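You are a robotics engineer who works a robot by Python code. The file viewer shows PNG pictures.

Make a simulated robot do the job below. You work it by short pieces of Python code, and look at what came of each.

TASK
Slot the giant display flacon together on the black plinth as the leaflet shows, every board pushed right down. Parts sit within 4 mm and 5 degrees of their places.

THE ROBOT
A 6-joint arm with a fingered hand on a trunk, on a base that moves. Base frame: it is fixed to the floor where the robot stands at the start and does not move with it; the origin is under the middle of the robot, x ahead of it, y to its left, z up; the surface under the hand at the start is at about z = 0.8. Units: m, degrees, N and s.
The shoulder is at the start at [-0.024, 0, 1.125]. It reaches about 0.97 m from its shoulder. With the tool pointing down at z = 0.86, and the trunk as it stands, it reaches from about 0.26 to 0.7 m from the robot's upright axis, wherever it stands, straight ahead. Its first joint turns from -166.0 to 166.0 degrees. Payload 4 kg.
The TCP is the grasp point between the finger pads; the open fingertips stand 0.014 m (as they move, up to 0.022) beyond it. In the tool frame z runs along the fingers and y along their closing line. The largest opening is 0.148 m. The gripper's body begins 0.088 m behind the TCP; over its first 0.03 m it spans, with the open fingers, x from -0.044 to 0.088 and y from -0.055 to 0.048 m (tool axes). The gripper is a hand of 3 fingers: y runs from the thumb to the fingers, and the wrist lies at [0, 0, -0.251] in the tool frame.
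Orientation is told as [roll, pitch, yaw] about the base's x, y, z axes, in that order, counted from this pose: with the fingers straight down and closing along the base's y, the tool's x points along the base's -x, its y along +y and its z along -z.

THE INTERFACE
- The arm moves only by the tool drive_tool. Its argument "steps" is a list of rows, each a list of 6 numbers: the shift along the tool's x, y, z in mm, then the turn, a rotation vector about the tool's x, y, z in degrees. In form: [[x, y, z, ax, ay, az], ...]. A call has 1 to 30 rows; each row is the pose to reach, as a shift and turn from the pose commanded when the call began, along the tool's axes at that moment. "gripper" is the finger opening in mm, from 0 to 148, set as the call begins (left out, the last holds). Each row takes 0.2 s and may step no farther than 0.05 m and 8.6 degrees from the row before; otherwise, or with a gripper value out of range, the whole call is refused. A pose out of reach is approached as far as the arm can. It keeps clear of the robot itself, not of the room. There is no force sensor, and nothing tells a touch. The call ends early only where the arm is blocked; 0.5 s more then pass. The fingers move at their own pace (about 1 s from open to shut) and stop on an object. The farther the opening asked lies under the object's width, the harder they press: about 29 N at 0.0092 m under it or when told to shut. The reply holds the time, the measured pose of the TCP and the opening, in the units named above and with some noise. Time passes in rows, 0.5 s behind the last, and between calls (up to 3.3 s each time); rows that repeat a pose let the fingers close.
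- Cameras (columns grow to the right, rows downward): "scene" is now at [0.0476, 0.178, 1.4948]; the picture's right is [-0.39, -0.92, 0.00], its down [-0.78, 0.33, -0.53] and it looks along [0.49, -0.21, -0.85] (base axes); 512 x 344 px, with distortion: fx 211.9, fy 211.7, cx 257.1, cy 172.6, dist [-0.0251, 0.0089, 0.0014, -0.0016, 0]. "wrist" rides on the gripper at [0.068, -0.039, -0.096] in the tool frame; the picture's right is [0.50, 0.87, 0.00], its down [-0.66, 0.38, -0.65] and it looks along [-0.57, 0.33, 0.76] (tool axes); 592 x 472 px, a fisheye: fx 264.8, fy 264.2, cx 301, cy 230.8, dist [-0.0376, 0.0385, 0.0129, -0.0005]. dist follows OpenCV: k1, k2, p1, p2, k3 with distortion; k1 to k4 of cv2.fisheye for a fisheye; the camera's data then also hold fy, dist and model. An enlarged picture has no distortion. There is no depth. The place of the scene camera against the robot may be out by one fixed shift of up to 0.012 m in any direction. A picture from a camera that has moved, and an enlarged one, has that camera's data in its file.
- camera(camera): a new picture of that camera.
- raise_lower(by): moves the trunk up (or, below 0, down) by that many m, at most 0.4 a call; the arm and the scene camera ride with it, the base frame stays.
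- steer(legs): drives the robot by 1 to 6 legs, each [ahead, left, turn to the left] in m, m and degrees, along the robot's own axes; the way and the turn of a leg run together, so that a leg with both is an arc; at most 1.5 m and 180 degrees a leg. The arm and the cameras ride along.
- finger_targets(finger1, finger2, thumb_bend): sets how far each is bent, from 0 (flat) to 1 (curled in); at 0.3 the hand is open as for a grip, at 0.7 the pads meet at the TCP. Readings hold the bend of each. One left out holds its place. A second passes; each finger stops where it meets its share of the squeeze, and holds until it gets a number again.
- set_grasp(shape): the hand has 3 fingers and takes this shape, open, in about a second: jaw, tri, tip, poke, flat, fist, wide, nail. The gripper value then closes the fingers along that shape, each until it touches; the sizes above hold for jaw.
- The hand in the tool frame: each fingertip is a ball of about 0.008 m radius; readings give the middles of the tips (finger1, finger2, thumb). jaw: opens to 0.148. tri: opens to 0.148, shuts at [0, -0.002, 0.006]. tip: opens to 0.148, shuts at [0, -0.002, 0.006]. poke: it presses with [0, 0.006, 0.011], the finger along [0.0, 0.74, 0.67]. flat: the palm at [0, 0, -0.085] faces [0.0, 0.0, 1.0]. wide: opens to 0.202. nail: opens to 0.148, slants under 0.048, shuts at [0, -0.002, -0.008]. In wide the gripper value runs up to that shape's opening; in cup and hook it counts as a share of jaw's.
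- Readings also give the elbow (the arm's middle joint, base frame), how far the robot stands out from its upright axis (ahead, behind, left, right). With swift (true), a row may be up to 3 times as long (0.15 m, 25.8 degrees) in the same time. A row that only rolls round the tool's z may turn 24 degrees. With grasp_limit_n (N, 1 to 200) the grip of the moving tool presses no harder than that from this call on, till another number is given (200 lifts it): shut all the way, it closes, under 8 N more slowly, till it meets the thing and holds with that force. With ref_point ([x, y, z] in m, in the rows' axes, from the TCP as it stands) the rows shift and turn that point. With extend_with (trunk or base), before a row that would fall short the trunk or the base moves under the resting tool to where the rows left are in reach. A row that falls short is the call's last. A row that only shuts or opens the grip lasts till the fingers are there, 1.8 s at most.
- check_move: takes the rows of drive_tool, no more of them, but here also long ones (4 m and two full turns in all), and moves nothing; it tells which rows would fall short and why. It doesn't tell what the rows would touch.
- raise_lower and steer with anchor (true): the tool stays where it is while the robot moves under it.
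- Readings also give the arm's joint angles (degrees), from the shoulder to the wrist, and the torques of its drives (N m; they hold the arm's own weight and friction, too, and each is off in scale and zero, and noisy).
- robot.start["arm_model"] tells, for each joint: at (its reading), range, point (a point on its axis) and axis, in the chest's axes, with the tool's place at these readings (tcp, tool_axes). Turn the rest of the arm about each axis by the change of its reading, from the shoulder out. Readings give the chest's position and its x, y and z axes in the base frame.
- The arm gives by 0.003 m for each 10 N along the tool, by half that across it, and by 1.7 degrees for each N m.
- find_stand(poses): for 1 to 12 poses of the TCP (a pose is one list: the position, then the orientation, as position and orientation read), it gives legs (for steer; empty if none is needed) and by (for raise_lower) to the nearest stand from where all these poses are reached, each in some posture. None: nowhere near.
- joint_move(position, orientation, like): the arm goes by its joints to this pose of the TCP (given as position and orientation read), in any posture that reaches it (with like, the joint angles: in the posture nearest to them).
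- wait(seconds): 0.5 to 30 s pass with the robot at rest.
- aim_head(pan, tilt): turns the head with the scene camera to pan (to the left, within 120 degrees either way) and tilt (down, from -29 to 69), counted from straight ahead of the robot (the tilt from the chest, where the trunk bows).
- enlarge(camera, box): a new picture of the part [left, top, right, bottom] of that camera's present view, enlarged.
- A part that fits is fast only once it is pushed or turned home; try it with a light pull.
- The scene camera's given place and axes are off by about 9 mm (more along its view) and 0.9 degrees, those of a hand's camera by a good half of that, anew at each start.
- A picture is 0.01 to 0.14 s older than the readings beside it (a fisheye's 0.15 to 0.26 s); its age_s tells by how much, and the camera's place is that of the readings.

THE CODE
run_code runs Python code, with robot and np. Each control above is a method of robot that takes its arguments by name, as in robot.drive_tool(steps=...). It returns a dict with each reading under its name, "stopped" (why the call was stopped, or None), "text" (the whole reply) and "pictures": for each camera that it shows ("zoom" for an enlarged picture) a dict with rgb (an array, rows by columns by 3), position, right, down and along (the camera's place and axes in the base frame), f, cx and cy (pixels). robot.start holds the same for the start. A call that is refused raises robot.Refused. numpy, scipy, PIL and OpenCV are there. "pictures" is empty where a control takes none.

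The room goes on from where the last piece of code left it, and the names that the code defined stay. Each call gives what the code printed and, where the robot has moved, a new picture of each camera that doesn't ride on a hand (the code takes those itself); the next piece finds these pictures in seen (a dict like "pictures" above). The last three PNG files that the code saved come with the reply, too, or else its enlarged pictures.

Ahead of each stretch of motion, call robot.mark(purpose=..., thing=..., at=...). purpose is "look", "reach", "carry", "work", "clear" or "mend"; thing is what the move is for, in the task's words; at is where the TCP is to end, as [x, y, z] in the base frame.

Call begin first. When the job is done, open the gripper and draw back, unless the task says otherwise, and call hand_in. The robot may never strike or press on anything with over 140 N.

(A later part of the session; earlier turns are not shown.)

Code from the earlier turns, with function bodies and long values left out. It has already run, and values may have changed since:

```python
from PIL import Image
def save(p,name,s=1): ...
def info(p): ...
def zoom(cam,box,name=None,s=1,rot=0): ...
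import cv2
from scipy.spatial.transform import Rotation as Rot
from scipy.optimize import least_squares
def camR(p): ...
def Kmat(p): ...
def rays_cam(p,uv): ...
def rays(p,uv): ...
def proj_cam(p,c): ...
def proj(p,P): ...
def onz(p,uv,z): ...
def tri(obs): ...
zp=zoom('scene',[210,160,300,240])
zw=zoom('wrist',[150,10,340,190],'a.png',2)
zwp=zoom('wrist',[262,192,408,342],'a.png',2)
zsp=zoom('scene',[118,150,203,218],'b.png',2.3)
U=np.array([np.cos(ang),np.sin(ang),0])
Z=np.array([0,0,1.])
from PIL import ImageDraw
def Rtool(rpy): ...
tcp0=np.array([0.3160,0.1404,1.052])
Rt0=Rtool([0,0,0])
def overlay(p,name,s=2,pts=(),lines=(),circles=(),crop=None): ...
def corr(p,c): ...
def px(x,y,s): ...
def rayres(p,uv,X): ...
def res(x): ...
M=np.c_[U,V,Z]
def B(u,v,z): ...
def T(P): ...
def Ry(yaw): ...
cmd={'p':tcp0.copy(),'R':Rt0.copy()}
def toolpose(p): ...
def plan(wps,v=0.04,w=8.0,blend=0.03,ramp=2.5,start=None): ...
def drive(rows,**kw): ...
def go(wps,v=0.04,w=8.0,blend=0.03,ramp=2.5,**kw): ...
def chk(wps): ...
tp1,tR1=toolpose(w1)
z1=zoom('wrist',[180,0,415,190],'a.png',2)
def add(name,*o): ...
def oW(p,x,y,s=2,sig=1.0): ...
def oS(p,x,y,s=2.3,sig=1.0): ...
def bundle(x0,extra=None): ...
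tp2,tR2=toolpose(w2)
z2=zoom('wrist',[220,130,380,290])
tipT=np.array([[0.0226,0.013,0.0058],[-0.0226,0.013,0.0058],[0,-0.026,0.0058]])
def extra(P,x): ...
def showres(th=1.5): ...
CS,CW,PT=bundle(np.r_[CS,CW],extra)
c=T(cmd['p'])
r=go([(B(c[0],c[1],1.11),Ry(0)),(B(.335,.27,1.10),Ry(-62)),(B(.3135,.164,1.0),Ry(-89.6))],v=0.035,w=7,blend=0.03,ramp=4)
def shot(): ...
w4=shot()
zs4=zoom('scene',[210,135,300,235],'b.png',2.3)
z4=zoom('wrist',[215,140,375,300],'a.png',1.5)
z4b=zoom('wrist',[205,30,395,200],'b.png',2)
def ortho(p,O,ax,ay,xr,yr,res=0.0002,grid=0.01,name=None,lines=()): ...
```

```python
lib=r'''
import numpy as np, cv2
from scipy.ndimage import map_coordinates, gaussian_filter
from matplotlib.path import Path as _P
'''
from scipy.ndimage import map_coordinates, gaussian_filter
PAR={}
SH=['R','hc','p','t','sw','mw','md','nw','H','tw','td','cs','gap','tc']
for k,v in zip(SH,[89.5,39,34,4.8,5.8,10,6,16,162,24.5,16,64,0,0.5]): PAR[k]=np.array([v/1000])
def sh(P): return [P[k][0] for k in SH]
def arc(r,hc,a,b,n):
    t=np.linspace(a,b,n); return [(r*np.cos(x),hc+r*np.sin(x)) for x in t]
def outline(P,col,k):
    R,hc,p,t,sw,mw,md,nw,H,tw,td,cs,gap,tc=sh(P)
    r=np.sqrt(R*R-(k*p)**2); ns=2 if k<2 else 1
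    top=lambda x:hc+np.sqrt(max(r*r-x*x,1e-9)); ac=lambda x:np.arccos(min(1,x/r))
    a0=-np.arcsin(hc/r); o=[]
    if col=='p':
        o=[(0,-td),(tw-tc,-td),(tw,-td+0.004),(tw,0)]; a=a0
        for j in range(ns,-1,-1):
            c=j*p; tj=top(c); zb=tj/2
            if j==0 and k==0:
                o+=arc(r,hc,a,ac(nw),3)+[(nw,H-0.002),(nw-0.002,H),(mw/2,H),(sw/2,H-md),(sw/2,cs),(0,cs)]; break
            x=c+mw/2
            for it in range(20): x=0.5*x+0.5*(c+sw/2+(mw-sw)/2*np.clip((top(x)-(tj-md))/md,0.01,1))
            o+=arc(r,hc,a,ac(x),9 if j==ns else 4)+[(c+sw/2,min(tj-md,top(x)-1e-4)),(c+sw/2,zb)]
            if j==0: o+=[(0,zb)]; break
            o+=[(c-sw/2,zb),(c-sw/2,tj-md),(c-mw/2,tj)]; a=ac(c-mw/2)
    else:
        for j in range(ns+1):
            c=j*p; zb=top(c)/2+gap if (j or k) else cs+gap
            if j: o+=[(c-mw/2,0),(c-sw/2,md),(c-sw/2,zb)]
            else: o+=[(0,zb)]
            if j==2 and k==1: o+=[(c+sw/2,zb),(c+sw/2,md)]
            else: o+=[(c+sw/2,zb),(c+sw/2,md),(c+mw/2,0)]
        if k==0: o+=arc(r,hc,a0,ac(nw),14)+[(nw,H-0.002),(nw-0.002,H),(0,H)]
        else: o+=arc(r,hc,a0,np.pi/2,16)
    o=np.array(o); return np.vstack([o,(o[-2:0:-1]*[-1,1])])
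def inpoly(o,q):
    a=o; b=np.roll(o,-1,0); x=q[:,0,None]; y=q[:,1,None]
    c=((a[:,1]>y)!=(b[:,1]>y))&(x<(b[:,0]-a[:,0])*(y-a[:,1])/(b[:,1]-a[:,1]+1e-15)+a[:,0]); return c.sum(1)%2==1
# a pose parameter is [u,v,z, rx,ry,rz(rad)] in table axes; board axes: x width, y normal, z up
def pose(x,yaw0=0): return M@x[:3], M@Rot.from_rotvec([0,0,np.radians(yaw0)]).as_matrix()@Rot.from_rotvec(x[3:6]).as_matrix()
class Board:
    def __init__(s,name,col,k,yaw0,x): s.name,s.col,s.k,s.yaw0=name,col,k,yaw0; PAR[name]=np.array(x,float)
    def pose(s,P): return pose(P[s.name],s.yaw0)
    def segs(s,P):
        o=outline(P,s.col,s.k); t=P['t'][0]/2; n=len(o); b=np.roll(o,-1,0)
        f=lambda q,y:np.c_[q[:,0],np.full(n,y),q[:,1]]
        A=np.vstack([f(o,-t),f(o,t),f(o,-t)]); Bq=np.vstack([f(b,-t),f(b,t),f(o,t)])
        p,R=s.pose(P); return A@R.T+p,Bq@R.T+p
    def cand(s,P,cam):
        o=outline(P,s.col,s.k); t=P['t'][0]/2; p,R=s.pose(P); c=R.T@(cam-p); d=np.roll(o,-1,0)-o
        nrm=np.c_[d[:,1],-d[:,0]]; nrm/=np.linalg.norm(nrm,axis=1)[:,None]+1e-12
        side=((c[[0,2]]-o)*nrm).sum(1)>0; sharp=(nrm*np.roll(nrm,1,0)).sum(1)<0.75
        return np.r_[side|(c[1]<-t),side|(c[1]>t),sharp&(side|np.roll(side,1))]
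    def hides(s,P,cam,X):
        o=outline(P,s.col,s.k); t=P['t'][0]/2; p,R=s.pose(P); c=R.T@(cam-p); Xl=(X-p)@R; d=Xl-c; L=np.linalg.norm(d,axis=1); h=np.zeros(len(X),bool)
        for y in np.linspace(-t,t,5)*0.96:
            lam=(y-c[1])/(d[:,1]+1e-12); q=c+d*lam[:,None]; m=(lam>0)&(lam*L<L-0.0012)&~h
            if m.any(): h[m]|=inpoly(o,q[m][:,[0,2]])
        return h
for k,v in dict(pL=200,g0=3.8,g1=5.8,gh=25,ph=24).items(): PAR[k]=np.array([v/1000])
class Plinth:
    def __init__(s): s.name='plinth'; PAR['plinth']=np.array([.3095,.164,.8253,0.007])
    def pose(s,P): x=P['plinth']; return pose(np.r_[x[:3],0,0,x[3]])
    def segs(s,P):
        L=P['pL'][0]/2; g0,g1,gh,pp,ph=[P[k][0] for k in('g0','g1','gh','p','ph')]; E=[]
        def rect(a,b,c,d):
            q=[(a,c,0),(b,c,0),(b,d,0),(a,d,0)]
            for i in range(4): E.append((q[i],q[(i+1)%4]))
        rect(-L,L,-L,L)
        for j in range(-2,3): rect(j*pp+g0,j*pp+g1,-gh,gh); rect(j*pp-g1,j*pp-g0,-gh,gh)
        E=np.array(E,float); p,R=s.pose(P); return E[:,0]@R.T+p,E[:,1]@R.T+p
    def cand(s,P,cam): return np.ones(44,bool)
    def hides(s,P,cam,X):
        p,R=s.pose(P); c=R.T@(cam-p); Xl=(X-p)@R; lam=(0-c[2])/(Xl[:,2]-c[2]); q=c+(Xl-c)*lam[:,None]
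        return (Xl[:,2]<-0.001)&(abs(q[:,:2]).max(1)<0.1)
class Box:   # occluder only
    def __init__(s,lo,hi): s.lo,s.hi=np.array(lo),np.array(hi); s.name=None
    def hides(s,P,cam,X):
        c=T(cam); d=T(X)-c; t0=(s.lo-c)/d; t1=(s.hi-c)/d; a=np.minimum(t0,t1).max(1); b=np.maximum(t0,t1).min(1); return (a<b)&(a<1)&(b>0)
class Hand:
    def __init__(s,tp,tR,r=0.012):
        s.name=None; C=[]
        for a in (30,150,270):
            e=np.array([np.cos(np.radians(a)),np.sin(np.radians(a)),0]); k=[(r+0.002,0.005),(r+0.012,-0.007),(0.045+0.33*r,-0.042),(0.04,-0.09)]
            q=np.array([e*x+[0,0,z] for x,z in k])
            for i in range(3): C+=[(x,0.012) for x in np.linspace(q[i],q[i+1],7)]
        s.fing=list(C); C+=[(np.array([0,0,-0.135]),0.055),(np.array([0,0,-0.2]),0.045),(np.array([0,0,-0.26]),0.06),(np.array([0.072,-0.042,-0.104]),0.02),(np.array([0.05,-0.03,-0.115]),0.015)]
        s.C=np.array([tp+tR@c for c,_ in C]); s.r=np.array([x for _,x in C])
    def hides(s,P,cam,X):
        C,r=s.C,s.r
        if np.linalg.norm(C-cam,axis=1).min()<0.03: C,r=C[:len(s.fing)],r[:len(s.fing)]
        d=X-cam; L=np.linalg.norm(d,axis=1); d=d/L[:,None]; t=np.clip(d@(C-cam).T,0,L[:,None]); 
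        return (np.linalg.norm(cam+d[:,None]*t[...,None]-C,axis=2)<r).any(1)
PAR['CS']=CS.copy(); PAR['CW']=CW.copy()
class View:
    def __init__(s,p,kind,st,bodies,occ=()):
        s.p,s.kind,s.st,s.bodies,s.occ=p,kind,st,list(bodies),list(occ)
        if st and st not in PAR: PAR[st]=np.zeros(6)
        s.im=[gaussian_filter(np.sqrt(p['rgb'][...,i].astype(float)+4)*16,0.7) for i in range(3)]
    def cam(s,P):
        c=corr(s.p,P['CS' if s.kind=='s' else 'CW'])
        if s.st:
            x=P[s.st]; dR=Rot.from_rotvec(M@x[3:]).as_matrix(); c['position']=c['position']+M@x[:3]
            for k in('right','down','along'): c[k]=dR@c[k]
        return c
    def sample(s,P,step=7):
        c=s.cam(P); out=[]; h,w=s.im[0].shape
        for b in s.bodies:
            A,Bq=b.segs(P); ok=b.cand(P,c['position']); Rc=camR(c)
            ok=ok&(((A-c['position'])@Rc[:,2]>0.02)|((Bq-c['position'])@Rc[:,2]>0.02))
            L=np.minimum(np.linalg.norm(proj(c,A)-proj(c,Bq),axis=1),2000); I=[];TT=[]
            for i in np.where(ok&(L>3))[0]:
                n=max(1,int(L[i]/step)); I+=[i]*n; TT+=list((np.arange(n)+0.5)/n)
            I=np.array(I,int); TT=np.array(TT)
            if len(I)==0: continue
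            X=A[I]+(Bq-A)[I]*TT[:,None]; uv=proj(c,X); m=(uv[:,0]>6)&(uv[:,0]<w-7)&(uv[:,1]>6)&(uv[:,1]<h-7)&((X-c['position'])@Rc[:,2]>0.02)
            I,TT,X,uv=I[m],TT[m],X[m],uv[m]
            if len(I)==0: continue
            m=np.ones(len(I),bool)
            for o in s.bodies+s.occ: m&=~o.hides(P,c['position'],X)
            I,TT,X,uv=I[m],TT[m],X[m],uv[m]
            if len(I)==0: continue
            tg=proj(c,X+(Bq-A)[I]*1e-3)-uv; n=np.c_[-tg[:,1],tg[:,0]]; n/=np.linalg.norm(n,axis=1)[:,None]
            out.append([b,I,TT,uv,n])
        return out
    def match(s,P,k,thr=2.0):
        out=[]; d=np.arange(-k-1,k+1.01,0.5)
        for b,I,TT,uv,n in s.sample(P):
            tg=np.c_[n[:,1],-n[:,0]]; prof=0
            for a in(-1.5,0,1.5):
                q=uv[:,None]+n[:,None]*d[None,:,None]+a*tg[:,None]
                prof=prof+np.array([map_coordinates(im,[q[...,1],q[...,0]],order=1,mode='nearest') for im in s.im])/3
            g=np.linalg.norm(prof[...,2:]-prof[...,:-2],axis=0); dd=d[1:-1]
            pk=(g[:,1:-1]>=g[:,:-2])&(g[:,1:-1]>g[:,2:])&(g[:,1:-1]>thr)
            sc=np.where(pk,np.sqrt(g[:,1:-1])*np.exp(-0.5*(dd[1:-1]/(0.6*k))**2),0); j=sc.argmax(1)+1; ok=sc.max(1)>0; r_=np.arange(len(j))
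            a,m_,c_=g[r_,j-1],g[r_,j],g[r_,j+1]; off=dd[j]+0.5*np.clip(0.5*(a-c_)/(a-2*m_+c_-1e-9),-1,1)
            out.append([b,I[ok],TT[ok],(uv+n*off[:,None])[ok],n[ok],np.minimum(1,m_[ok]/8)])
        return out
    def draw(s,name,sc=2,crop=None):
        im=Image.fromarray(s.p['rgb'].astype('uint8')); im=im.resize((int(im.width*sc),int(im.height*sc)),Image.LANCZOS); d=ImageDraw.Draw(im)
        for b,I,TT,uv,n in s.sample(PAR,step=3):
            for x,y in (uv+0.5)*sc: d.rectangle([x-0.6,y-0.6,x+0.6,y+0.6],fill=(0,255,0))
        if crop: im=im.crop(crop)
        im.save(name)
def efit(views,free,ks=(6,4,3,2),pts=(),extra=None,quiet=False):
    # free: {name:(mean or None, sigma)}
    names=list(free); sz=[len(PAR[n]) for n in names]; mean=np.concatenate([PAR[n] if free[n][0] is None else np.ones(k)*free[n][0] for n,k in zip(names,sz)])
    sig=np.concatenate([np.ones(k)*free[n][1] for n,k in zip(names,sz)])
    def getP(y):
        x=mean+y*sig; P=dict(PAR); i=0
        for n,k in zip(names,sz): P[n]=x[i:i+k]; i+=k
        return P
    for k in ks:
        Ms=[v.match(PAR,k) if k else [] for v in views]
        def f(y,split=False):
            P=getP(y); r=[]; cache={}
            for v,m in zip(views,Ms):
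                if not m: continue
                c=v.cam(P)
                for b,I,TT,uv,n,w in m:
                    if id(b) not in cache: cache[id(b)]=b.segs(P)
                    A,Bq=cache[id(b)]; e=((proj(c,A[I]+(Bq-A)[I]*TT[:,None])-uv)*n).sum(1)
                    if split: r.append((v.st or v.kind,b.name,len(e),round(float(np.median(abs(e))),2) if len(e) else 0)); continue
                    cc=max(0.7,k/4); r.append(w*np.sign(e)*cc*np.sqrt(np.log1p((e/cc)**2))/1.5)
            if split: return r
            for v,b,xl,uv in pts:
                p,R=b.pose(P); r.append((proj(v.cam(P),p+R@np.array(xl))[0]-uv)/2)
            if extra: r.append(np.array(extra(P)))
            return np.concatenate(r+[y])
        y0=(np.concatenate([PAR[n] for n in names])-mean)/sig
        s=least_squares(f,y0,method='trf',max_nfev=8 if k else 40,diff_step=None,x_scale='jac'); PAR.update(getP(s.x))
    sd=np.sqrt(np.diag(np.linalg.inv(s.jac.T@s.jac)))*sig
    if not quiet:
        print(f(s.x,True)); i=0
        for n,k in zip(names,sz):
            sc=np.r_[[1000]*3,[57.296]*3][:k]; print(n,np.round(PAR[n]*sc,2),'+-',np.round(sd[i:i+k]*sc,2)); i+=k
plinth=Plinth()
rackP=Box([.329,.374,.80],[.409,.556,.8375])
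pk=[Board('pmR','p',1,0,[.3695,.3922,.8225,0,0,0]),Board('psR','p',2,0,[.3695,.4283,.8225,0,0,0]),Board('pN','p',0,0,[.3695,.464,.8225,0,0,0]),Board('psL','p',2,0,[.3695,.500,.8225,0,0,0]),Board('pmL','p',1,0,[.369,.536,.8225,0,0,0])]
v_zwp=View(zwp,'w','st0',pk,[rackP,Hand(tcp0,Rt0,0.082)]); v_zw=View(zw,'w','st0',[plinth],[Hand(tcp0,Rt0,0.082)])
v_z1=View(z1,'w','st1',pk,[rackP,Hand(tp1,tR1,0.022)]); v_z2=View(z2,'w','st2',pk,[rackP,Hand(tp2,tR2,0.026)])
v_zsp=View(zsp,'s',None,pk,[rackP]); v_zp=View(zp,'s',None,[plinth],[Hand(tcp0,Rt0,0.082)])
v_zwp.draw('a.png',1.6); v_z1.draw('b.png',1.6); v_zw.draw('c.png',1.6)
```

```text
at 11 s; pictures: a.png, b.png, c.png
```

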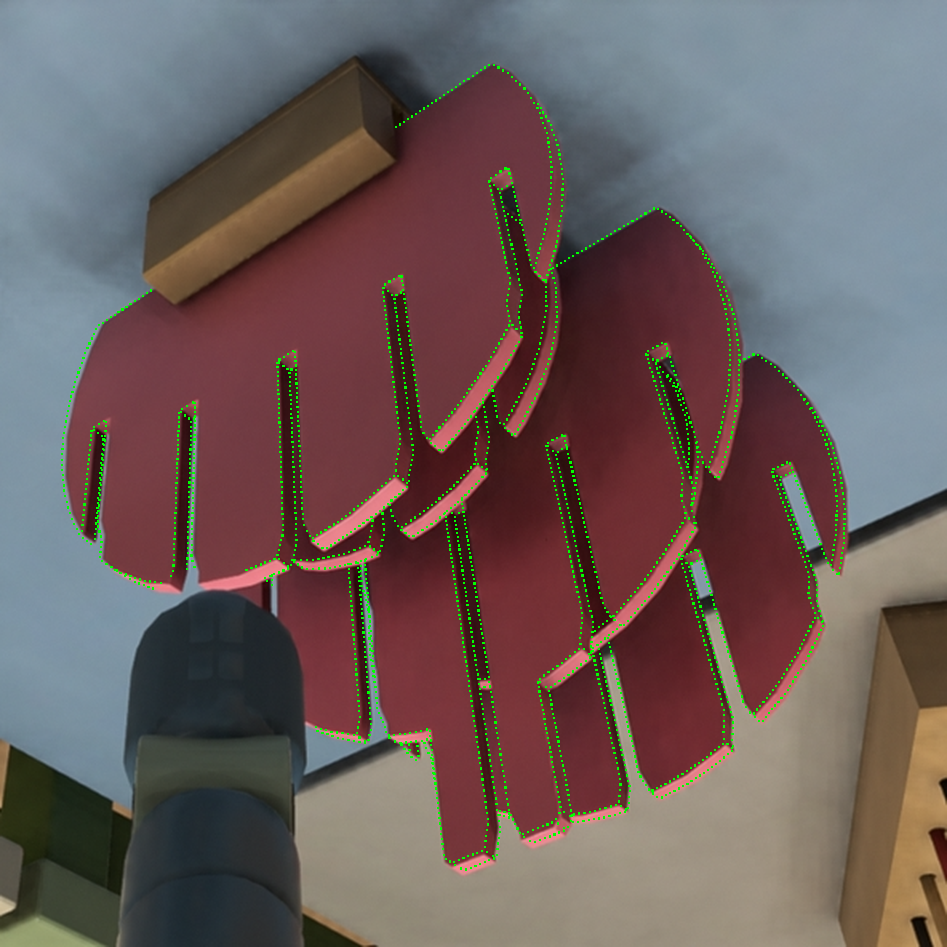

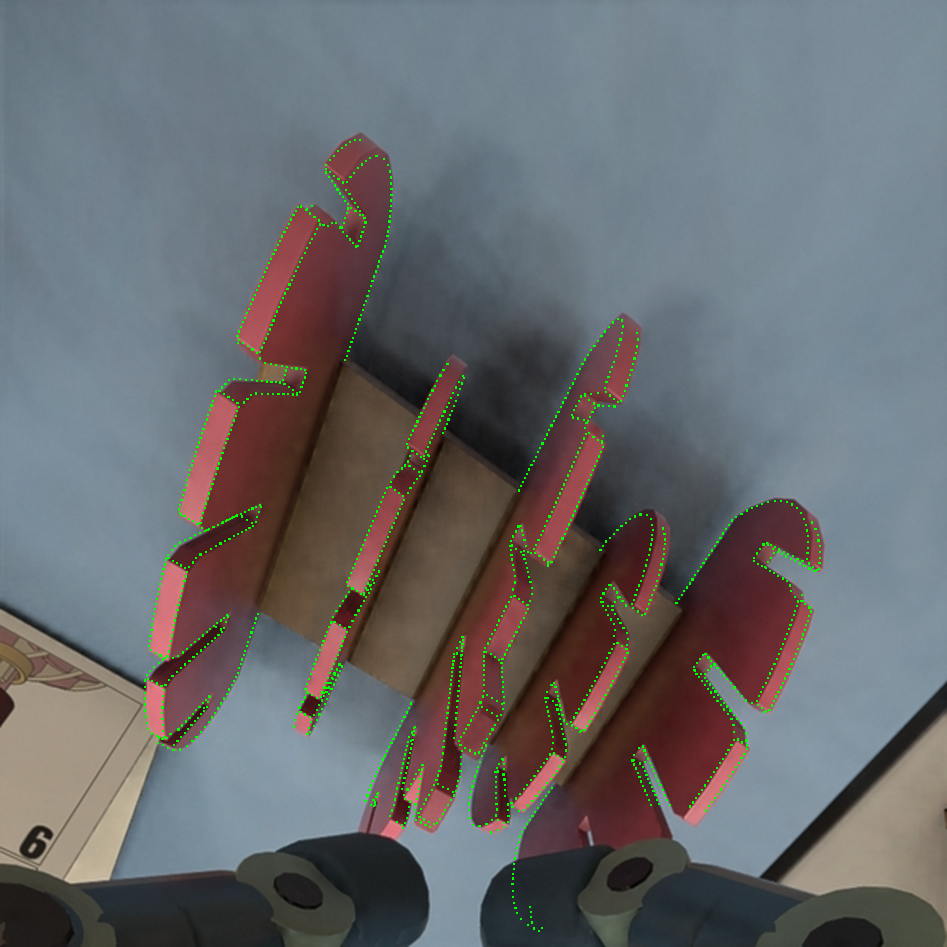

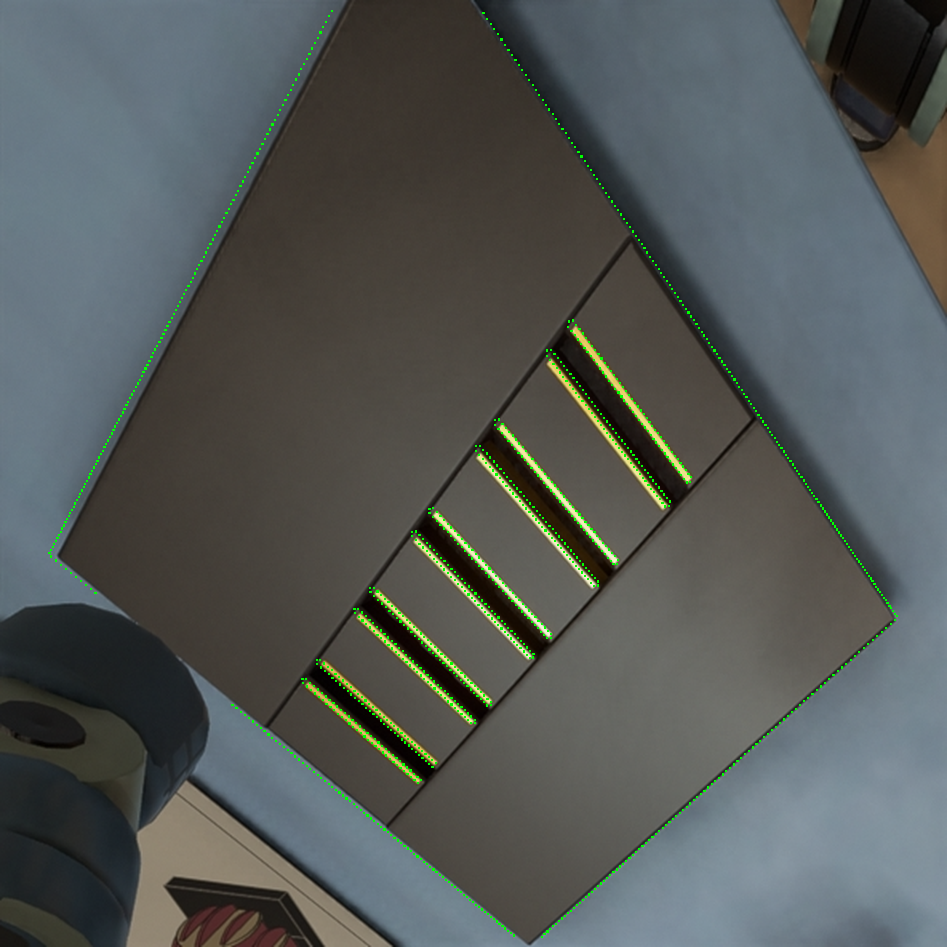

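```python
import time
held=Board('h4','p',0,-90,[.345,.164,.885,np.radians(19),0,0])
tp4,tR4=toolpose(w4); H4=Hand(tp4,tR4)
v_z4b=View(z4b,'w','st4',[plinth,held],[H4]); v_z4=View(z4,'w','st4',[plinth,held],[H4]); v_zs4=View(zs4,'s',None,[plinth,held],[H4])
def topz(k,x): R,hc,p=[PAR[n][0] for n in('R','hc','p')]; return hc+np.sqrt(R*R-(k*p)**2-x*x)
t2=0.0024
pts=[(v_z4b,held,(-.063,-t2,topz(0,.063)),px(868,478,2)),(v_z4b,held,(-.063,t2,topz(0,.063)),px(912,511,2)),(v_z4b,held,(-.0385,-t2,topz(0,.0385)),px(696,795,2)),(v_z4b,held,(-.0385,t2,topz(0,.0385)),px(738,825,2)),
(v_z4b,held,(-.016,-t2,topz(0,.016)),px(552,1054,2)),(v_z4,held,(-.0048,-t2,.163),px(251,614,1.5)),(v_z4,held,(.014,t2,.163),px(199,819,1.5)),
(v_zs4,held,(-.0805,-t2,0),px(385,456,2.3)),(v_zs4,held,(.0805,-t2,0),px(778,414,2.3)),(v_zs4,held,(0,-t2,.064),px(573,381,2.3)),
(v_z4b,plinth,(-.068-.0048,.025,0),px(311,340,2)),(v_z4b,plinth,(-.068-.0048,-.025,0),px(221,603,2)),(v_z4b,plinth,(.068+.0048,.025,0),px(949,780,2)),(v_z4b,plinth,(.068+.0048,-.025,0),px(815,959,2)),
(v_zw,plinth,(-.068-.0048,-.025,0),px(718,410,2)),(v_zw,plinth,(-.068-.0048,.025,0),px(862,601,2)),(v_zw,plinth,(.068+.0048,-.025,0),px(383,854,2)),(v_zw,plinth,(.068+.0048,.025,0),px(525,978,2)),
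(v_zs4,plinth,(-.068-.0048,.025,0),px(521,679,2.3)),(v_zs4,plinth,(-.068-.0048,-.025,0),px(638,671,2.3))]
STS=np.r_[[0.0007]*3,[0.0017]*3]; BS=np.r_[[0.01]*3,[0.2]*3]
efit([],{'h4':(None,BS),'st4':(0,STS*2),'plinth':(None,0.002)},ks=(0,),pts=pts)
def extraT(P):
    c=v_z2.cam(P); x=P['st2']; t=tipT.copy(); t[:,:2]*=28/26; t[:,2]-=0.0005
    uv=proj(corr(z2,P['CW']),tp2+t@tR2.T)-np.array([px(930,415,2),px(565,900,2),px(175,410,2)])
    return [(uv[0,0]+uv[2,0])/2/3,uv[1,0]/3,uv[0,1]/10,uv[1,1]/10,uv[2,1]/10]
free={'CS':(0,np.r_[[.009]*3,[.011]*3]),'CW':(0,np.r_[[.004]*3,[.006]*3]),'h4':(None,BS),'plinth':(None,0.01)}
for s_ in('st0','st1','st2','st4'): free[s_]=(0,STS)
for b in pk: free[b.name]=(PAR[b.name].copy(),np.r_[[0.005]*3,[0.02]*3])
for k in ['R','hc','p','t','sw','mw','md','nw','H','tw','td','cs','pL','g0','g1','gh']: free[k]=(None,0.002)
t0=time.time()
efit([v_zwp,v_zw,v_z1,v_z2,v_zsp,v_zp,v_z4b,v_z4,v_zs4],free,ks=(6,4,3,2),extra=extraT); print(time.time()-t0)
v_z4b.draw('a.png',1.6); v_zs4.draw('b.png',2.3)
```

```text
[]
h4 [320.74 158.71 880.43   9.61  -1.87   1.91] +- [1.11 0.82 1.17 0.44 0.45 0.43]
st4 [-0.43 -2.77 -0.16 -0.29  0.11 -0.  ] +- [0.9  0.83 1.11 0.16 0.16 0.16]
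plinth [309.79 165.03 824.75   0.39] +- [0.52 0.4  1.18 0.1 ]
[('st0', 'pmR', 336, 0.36), ('st0', 'psR', 82, 0.42), ('st0', 'pN', 387, 0.35), ('st0', 'psL', 25, 0.22), ('st0', 'pmL', 206, 0.27), ('st0', 'plinth', 513, 0.17), ('st1', 'pmR', 207, 0.18), ('st1', 'psR', 94, 0.43), ('st1', 'pN', 186, 0.23), ('st1', 'psL', 98, 0.21), ('st1', 'pmL', 112, 0.18), ('st2', 'psR', 50, 0.36), ('st2', 'pN', 507, 0.35), ('st2', 'psL', 121, 0.36), ('st2', 'pmL', 198, 0.45), ('s', 'pmR', 157, 0.23), ('s', 'psR', 94, 0.39), ('s', 'pN', 216, 0.25), ('s', 'psL', 75, 0.35), ('s', 'pmL', 190, 0.32), ('s', 'plinth', 261, 0.36), ('st4', 'plinth', 456, 0.18), ('st4', 'h4', 263, 0.3), ('st4', 'plinth', 95, 0.74), ('st4', 'h4', 365, 0.37), ('s', 'plinth', 185, 0.39), ('s', 'h4', 133, 0.24)]
CS [ 4.87 -4.49 14.24  0.62  0.37 -0.13] +- [1.28 1.3  1.75 0.09 0.11 0.12]
CW [ 2.11  4.35  2.74  0.31  0.23 -0.13] +- [0.34 0.78 1.13 0.08 0.11 0.11]
h4 [321.25 160.15 878.2    9.08  -1.95   1.25] +- [0.65 0.6  1.36 0.08 0.11 0.14]
plinth [311.89 165.58 822.81   0.03] +- [0.65 0.61 1.42 0.13]
st0 [-0.9   0.41 -0.41 -0.1   0.13 -0.02] +- [0.51 0.6  0.43 0.07 0.07 0.06]
st1 [-0.06  0.09 -0.47  0.12 -0.04  0.05] +- [0.49 0.48 0.42 0.07 0.07 0.06]
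st2 [ 0.17 -0.14  1.46 -0.05 -0.01 -0.01] +- [0.47 0.47 0.42 0.06 0.07 0.06]
st4 [ 0.5  -0.43 -0.34 -0.07 -0.01  0.03] +- [0.57 0.66 0.42 0.08 0.08 0.07]
pmR [371.66 393.38 820.62  -0.02   0.08   0.01] +- [0.68 0.55 1.39 0.1  0.12 0.14]
psR [370.89 427.69 820.93  -0.98   0.51  -0.28] +- [0.76 0.64 1.4  0.19 0.24 0.19]
pN [371.67 465.47 820.46   0.04   0.07   0.01] +- [0.74 0.63 1.4  0.1  0.1  0.14]
psL [371.39 501.22 821.13  -0.05   0.29  -0.01] +- [0.81 0.72 1.43 0.18 0.2  0.16]
pmL [371.68 537.33 820.56   0.01   0.06  -0.01] +- [0.83 0.77 1.43 0.13 0.12 0.15]
R [89.7] +- [0.23]
hc [39.73] +- [0.25]
p [33.99] +- [0.09]
t [4.75] +- [0.02]
sw [6.02] +- [0.05]
mw [10.09] +- [0.07]
md [8.26] +- [0.36]
nw [15.88] +- [0.06]
H [163.75] +- [0.47]
tw [24.5] +- [0.99]
td [15.28] +- [1.41]
cs [64.28] +- [0.52]
pL [199.47] +- [0.52]
g0 [4.42] +- [0.04]
g1 [4.42] +- [0.04]
gh [24.99] +- [2.]
51.52122354507446
at 11 s; pictures: a.png, b.png
```

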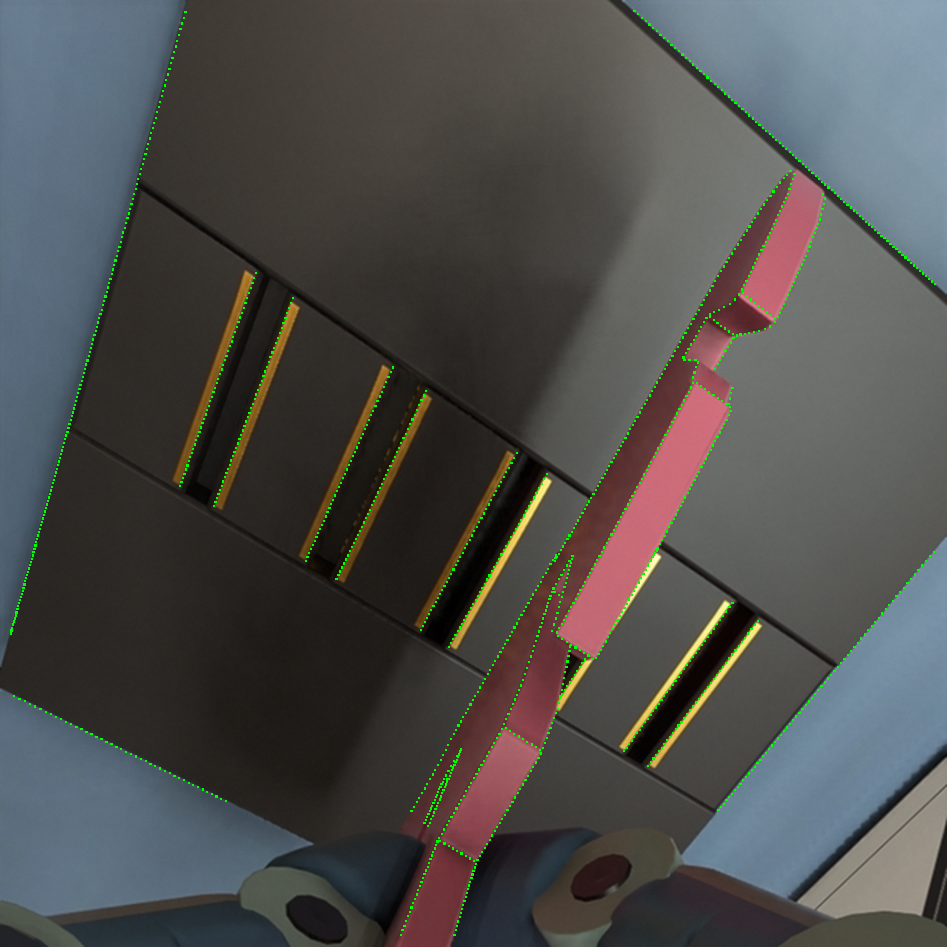

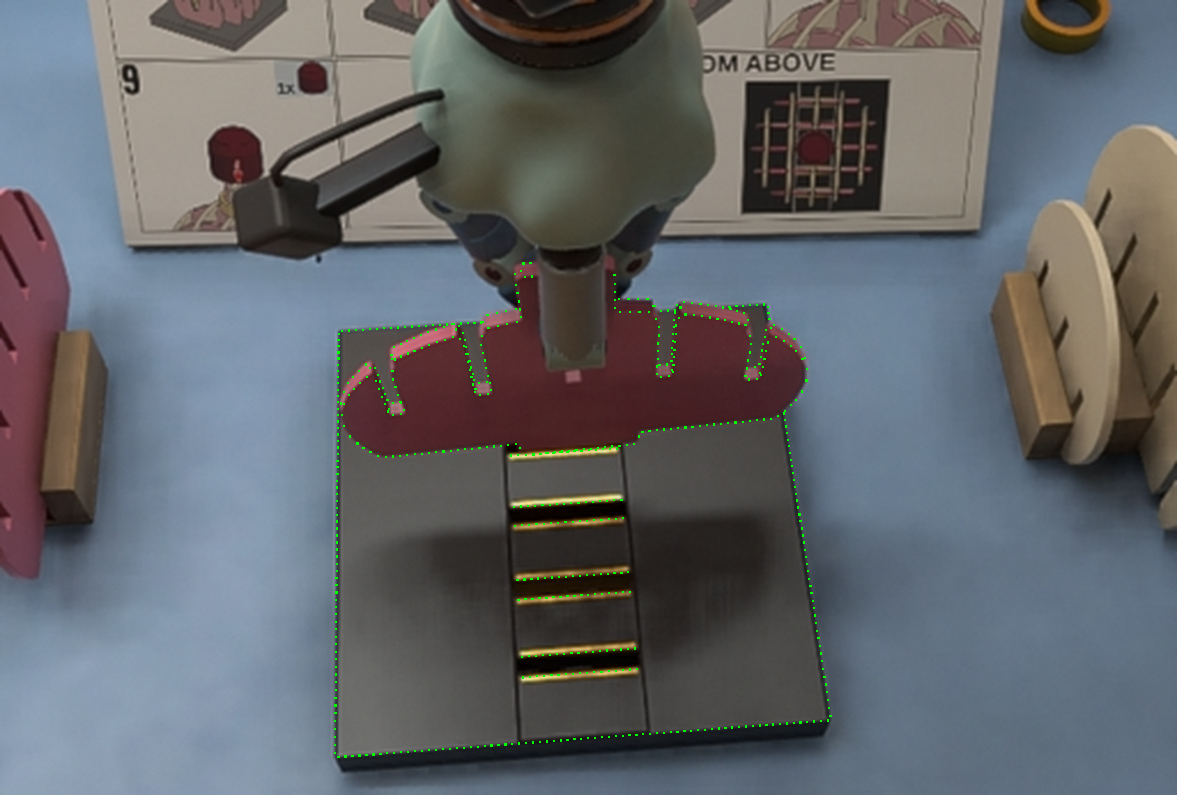

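```python
for k,v in dict(g0=4.4,g1=6.4,gh=24.7,R=89.8,hc=39.8,p=34,nw=15.95,H=164,md=8,mw=10,sw=6,t=4.8,td=16,cs=64.5,pL=199.6).items(): PAR[k]=np.array([v/1000])
gp=[(v,b,(np.sign(x[0])*(.068+.0054),np.sign(x[1])*.0247,0),uv) for v,b,x,uv in pts if b is plinth]
free2={k:free[k] for k in free if k not in SH+['pL','g0','g1','gh']}; free2['g0']=(None,0.0003); free2['g1']=(None,0.0005)
efit([v_zwp,v_zw,v_z1,v_z2,v_zsp,v_zp,v_z4b,v_z4,v_zs4],free2,ks=(3,2),extra=extraT,pts=gp)
def retarget(b,x):
    pb,Rb=b.pose(PAR); pt,Rt=pose(np.array(x,float),b.yaw0); dR=Rt@Rb.T
    return pt+dR@(cmd['p']-pb), dR@cmd['R']
def slotpose(j,dz,col='p'):
    u,v,z,a=PAR['plinth']; d=j*PAR['p'][0]
    return [u+d*np.cos(a),v+d*np.sin(a),z+dz,0,0,a] if col=='p' else [u-d*np.sin(a),v+d*np.cos(a),z+dz,0,0,a]
def inhand(b,w):
    tp,tR=toolpose(w); p,R=b.pose(PAR); return tR.T@(p-tp),tR.T@R
def predict(b,new,w,ih):
    tp,tR=toolpose(w); p=tp+tR@ih[0]; R=tR@ih[1]
    R0_=M@Rot.from_rotvec([0,0,np.radians(b.yaw0)]).as_matrix()
    return Board(new,b.col,b.k,b.yaw0,np.r_[T(p),Rot.from_matrix(R0_.T@R).as_rotvec()])
ih4=inhand(held,w4); print(ih4)
tg=retarget(held,slotpose(0,0.023)); print(T(tg[0]))
r=go([tg],v=0.015,w=3,ramp=2)
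w5=shot(); z5=zoom('wrist',[205,30,405,290]); zs5=zoom('scene',[210,150,300,235])
h5=predict(held,'h5',w5,ih4); H5=Hand(*toolpose(w5))
v_z5=View(z5,'w','st5',[plinth,h5],[H5]); v_zs5=View(zs5,'s',None,[plinth,h5],[H5])
v_z5.draw('a.png',2); v_zs5.draw('b.png',2)
```

```text
[('st0', 'pmR', 339, 0.33), ('st0', 'psR', 83, 0.3), ('st0', 'pN', 386, 0.35), ('st0', 'psL', 24, 0.24), ('st0', 'pmL', 204, 0.3), ('st0', 'plinth', 531, 0.15), ('st1', 'pmR', 209, 0.23), ('st1', 'psR', 87, 0.28), ('st1', 'pN', 186, 0.25), ('st1', 'psL', 99, 0.2), ('st1', 'pmL', 110, 0.18), ('st2', 'psR', 53, 0.51), ('st2', 'pN', 503, 0.4), ('st2', 'psL', 120, 0.39), ('st2', 'pmL', 194, 0.52), ('s', 'pmR', 156, 0.24), ('s', 'psR', 91, 0.22), ('s', 'pN', 216, 0.23), ('s', 'psL', 73, 0.31), ('s', 'pmL', 190, 0.35), ('s', 'plinth', 259, 0.24), ('st4', 'plinth', 477, 0.15), ('st4', 'h4', 265, 0.27), ('st4', 'plinth', 99, 0.69), ('st4', 'h4', 368, 0.36), ('s', 'plinth', 183, 0.33), ('s', 'h4', 134, 0.22)]
CS [ 4.89 -4.46 13.87  0.61  0.38 -0.1 ] +- [1.2  1.28 1.25 0.09 0.1  0.11]
CW [ 2.19  4.39  2.69  0.32  0.2  -0.11] +- [0.34 0.77 1.12 0.08 0.11 0.11]
h4 [321.22 160.25 877.81   9.04  -1.83   1.25] +- [0.63 0.48 1.28 0.08 0.11 0.14]
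plinth [311.74 165.53 822.75  -0.01] +- [0.64 0.49 1.28 0.13]
st0 [-1.02  0.27 -0.44 -0.08  0.14 -0.02] +- [0.49 0.5  0.41 0.07 0.07 0.06]
st1 [ 0.06  0.17 -0.48  0.14 -0.04  0.05] +- [0.48 0.43 0.41 0.06 0.07 0.06]
st2 [ 0.17 -0.06  1.48 -0.06 -0.02 -0.  ] +- [0.46 0.41 0.4  0.06 0.07 0.06]
st4 [ 0.49 -0.46 -0.29 -0.07  0.01  0.03] +- [0.56 0.65 0.42 0.08 0.08 0.07]
pmR [371.8  393.46 820.31  -0.01   0.06  -0.03] +- [0.61 0.51 1.27 0.09 0.12 0.13]
psR [371.35 429.04 820.51  -0.24   0.31  -0.04] +- [0.69 0.54 1.28 0.15 0.23 0.18]
pN [371.83 465.62 820.13   0.04   0.08  -0.04] +- [0.67 0.51 1.27 0.09 0.1  0.13]
psL [371.67 501.41 820.78  -0.02   0.14  -0.07] +- [0.74 0.54 1.3  0.17 0.19 0.16]
pmL [371.92 537.55 820.28   0.01   0.02  -0.06] +- [0.77 0.53 1.3  0.12 0.12 0.15]
g0 [4.43] +- [0.04]
g1 [6.46] +- [0.04]
(array([-0.0043,  0.0127,  0.1228]), array([[-0.9994,  0.0149,  0.031 ],
       [ 0.0097,  0.987 , -0.1607],
       [-0.033 , -0.1603, -0.9865]]))
[0.3234 0.1653 0.9677]
t 12.8 stopped None pos [0.3219 0.1655 0.9678] cmd [0.3234 0.1653 0.9677] ori [-8.9, 1.8, -109.7] w 0.0034 q [-4.7, 13.7, 0.0, 119.8, 6.4, 46.4, 19.6] tq [-0.17, -13.7, 0.62, -4.6, 0.05, 0.01, 0.06]
camtool [0.3214 0.1649 0.9678] [ 0.0316 -0.2539 -0.1112]
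at 13 s; pictures: scene, a.png, b.png
```

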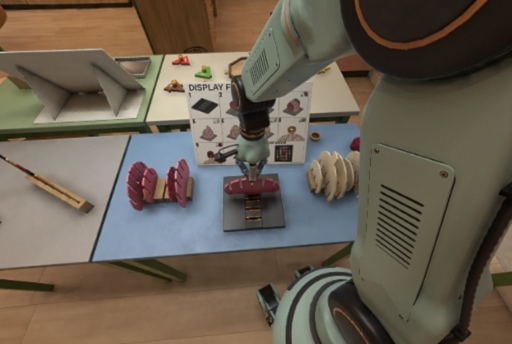

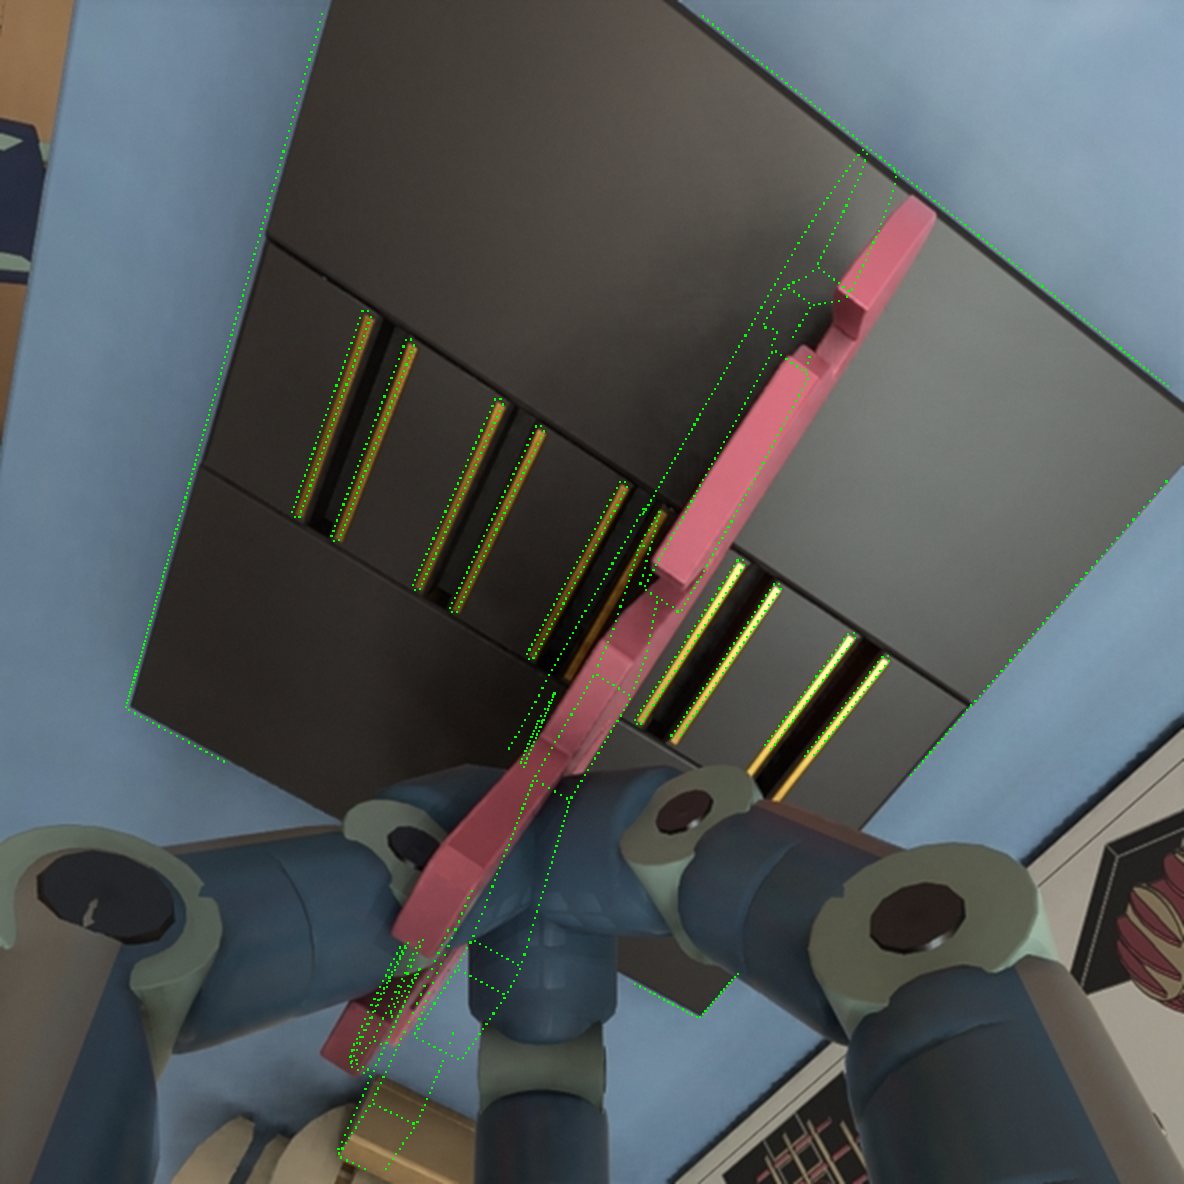

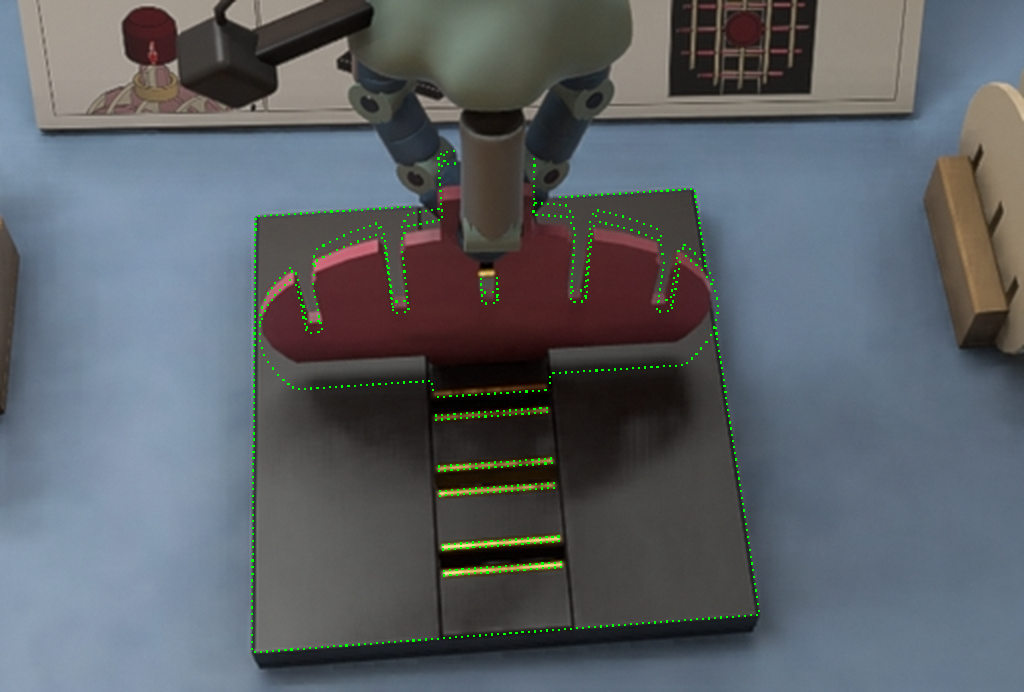

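```python
print(r['fingertips'],r['bend'])
PAR['h5'][:4]+=[0.022,0,0.003,np.radians(10)]
pts=[(v_z5,h5,(-.063,-t2,topz(0,.063)),px(786,356,2)),(v_z5,h5,(-.063,t2,topz(0,.063)),px(818,378,2)),(v_z5,h5,(-.0385,-t2,topz(0,.0385)),px(652,568,2)),(v_z5,h5,(-.0385,t2,topz(0,.0385)),px(684,589,2)),
(v_z5,h5,(-.005,-t2,.164),px(391,934,2)),(v_z5,h5,(.014,-t2,.164),px(319,1052,2)),
(v_zs5,h5,(-.0805,-t2,0),px(295,362,2)),(v_zs5,h5,(.0805,-t2,0),px(682,340,2))]
efit([],{'h5':(None,BS),'st5':(0,STS)},ks=(0,),pts=pts)
efit([v_z5,v_zs5],{'h5':(None,BS),'st5':(0,STS)},ks=(6,4,3,2))
print(inhand(h5,w5))
v_z5.draw('a.png',1.5); z5c=zoom('wrist',[225,150,365,290],'b.png',1.5)
```

```text
[[0.0057, 0.0014, 0.003], [-0.0052, 0.0025, 0.0053], [-0.0004, -0.0083, 0.0045]] [0.72, 0.71, 0.69]
[]
h5 [331.92 164.91 835.37   8.41   0.05  -0.44] +- [1.22 0.98 1.01 0.49 0.56 0.48]
st5 [ 0.03 -0.07  0.12 -0.01 -0.   -0.  ] +- [0.68 0.67 0.69 0.1  0.1  0.1 ]
[('st5', 'plinth', 425, 0.13), ('st5', 'h5', 270, 0.37), ('s', 'plinth', 213, 0.22), ('s', 'h5', 142, 0.38)]
h5 [330.82 165.24 836.36   8.36  -0.02  -0.63] +- [0.14 0.27 0.31 0.08 0.17 0.08]
st5 [-0.82  0.45  1.04 -0.03 -0.03  0.02] +- [0.31 0.28 0.16 0.06 0.07 0.05]
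(array([-0.0039,  0.0294,  0.1283]), array([[-0.9994,  0.0129,  0.0313],
       [ 0.0031,  0.9554, -0.2954],
       [-0.0337, -0.2951, -0.9549]]))
at 13 s; pictures: a.png, b.png
```

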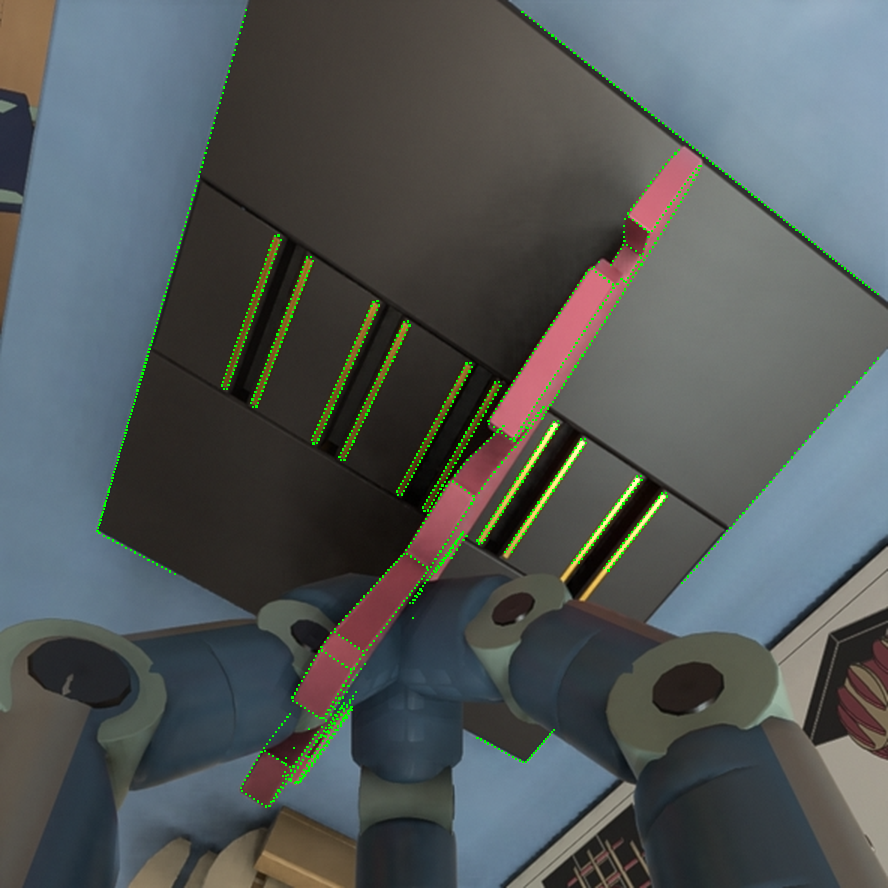

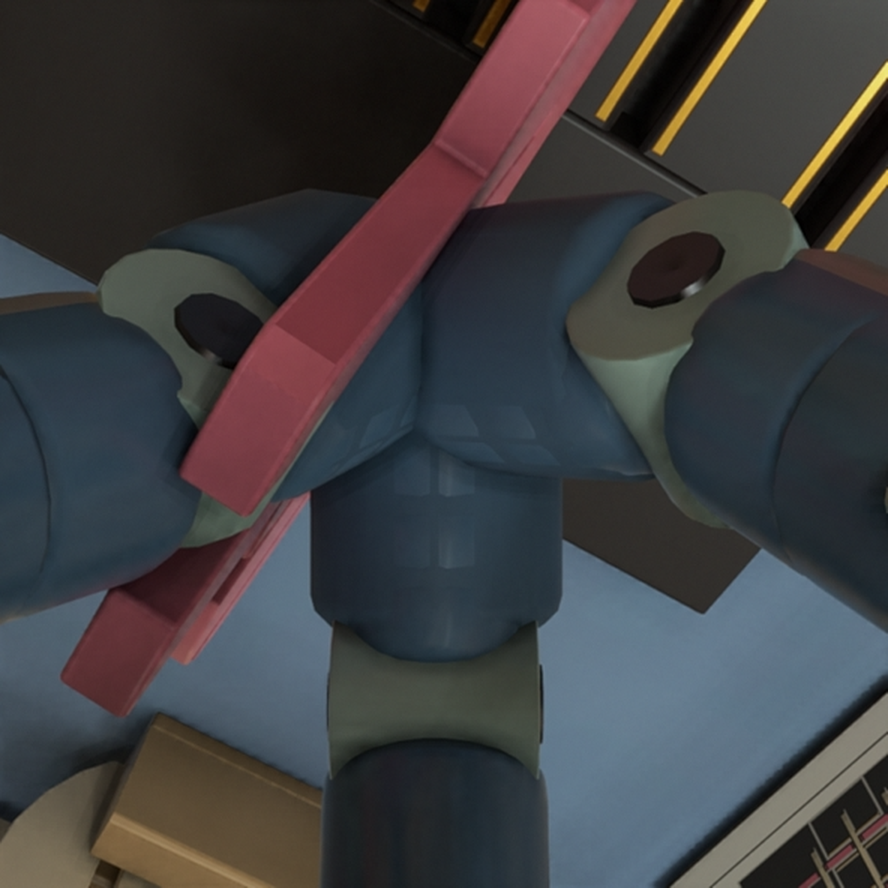

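```python
robot.mark(purpose='mend',thing='pink neck board',at=(cmd['p']+[0,0,0.005]).tolist())
ih5=inhand(h5,w5)
r=go([(cmd['p']+[0,0,0.005],cmd['R'])],v=0.003,ramp=1)
print(r['fingertips'],r['bend'])
w6=shot(); z6=zoom('wrist',[205,30,405,290]); zs6=zoom('scene',[210,150,300,235])
h6=predict(h5,'h6',w6,ih5); H6=Hand(*toolpose(w6))
v_z6=View(z6,'w','st6',[plinth,h6],[H6]); v_zs6=View(zs6,'s',None,[plinth,h6],[H6])
v_z6.draw('a.png',1.5); v_zs6.draw('b.png',2)
```

```text
t 13.7 stopped None pos [0.3238 0.1646 0.9738] cmd [0.3234 0.1653 0.9727] ori [-8.8, 1.8, -109.7] w 0.0034 q [-4.6, 13.1, 0.0, 119.5, 6.3, 47.3, 19.6] tq [0.46, -13.46, 0.57, -4.94, 0.13, 0.15, 0.01]
[[0.0057, 0.0014, 0.003], [-0.0052, 0.0025, 0.0053], [-0.0004, -0.0083, 0.0045]] [0.72, 0.71, 0.69]
camtool [0.3201 0.1636 0.9736] [ 0.0498 -0.1753 -0.0692]
at 14 s; pictures: scene, a.png, b.png
```

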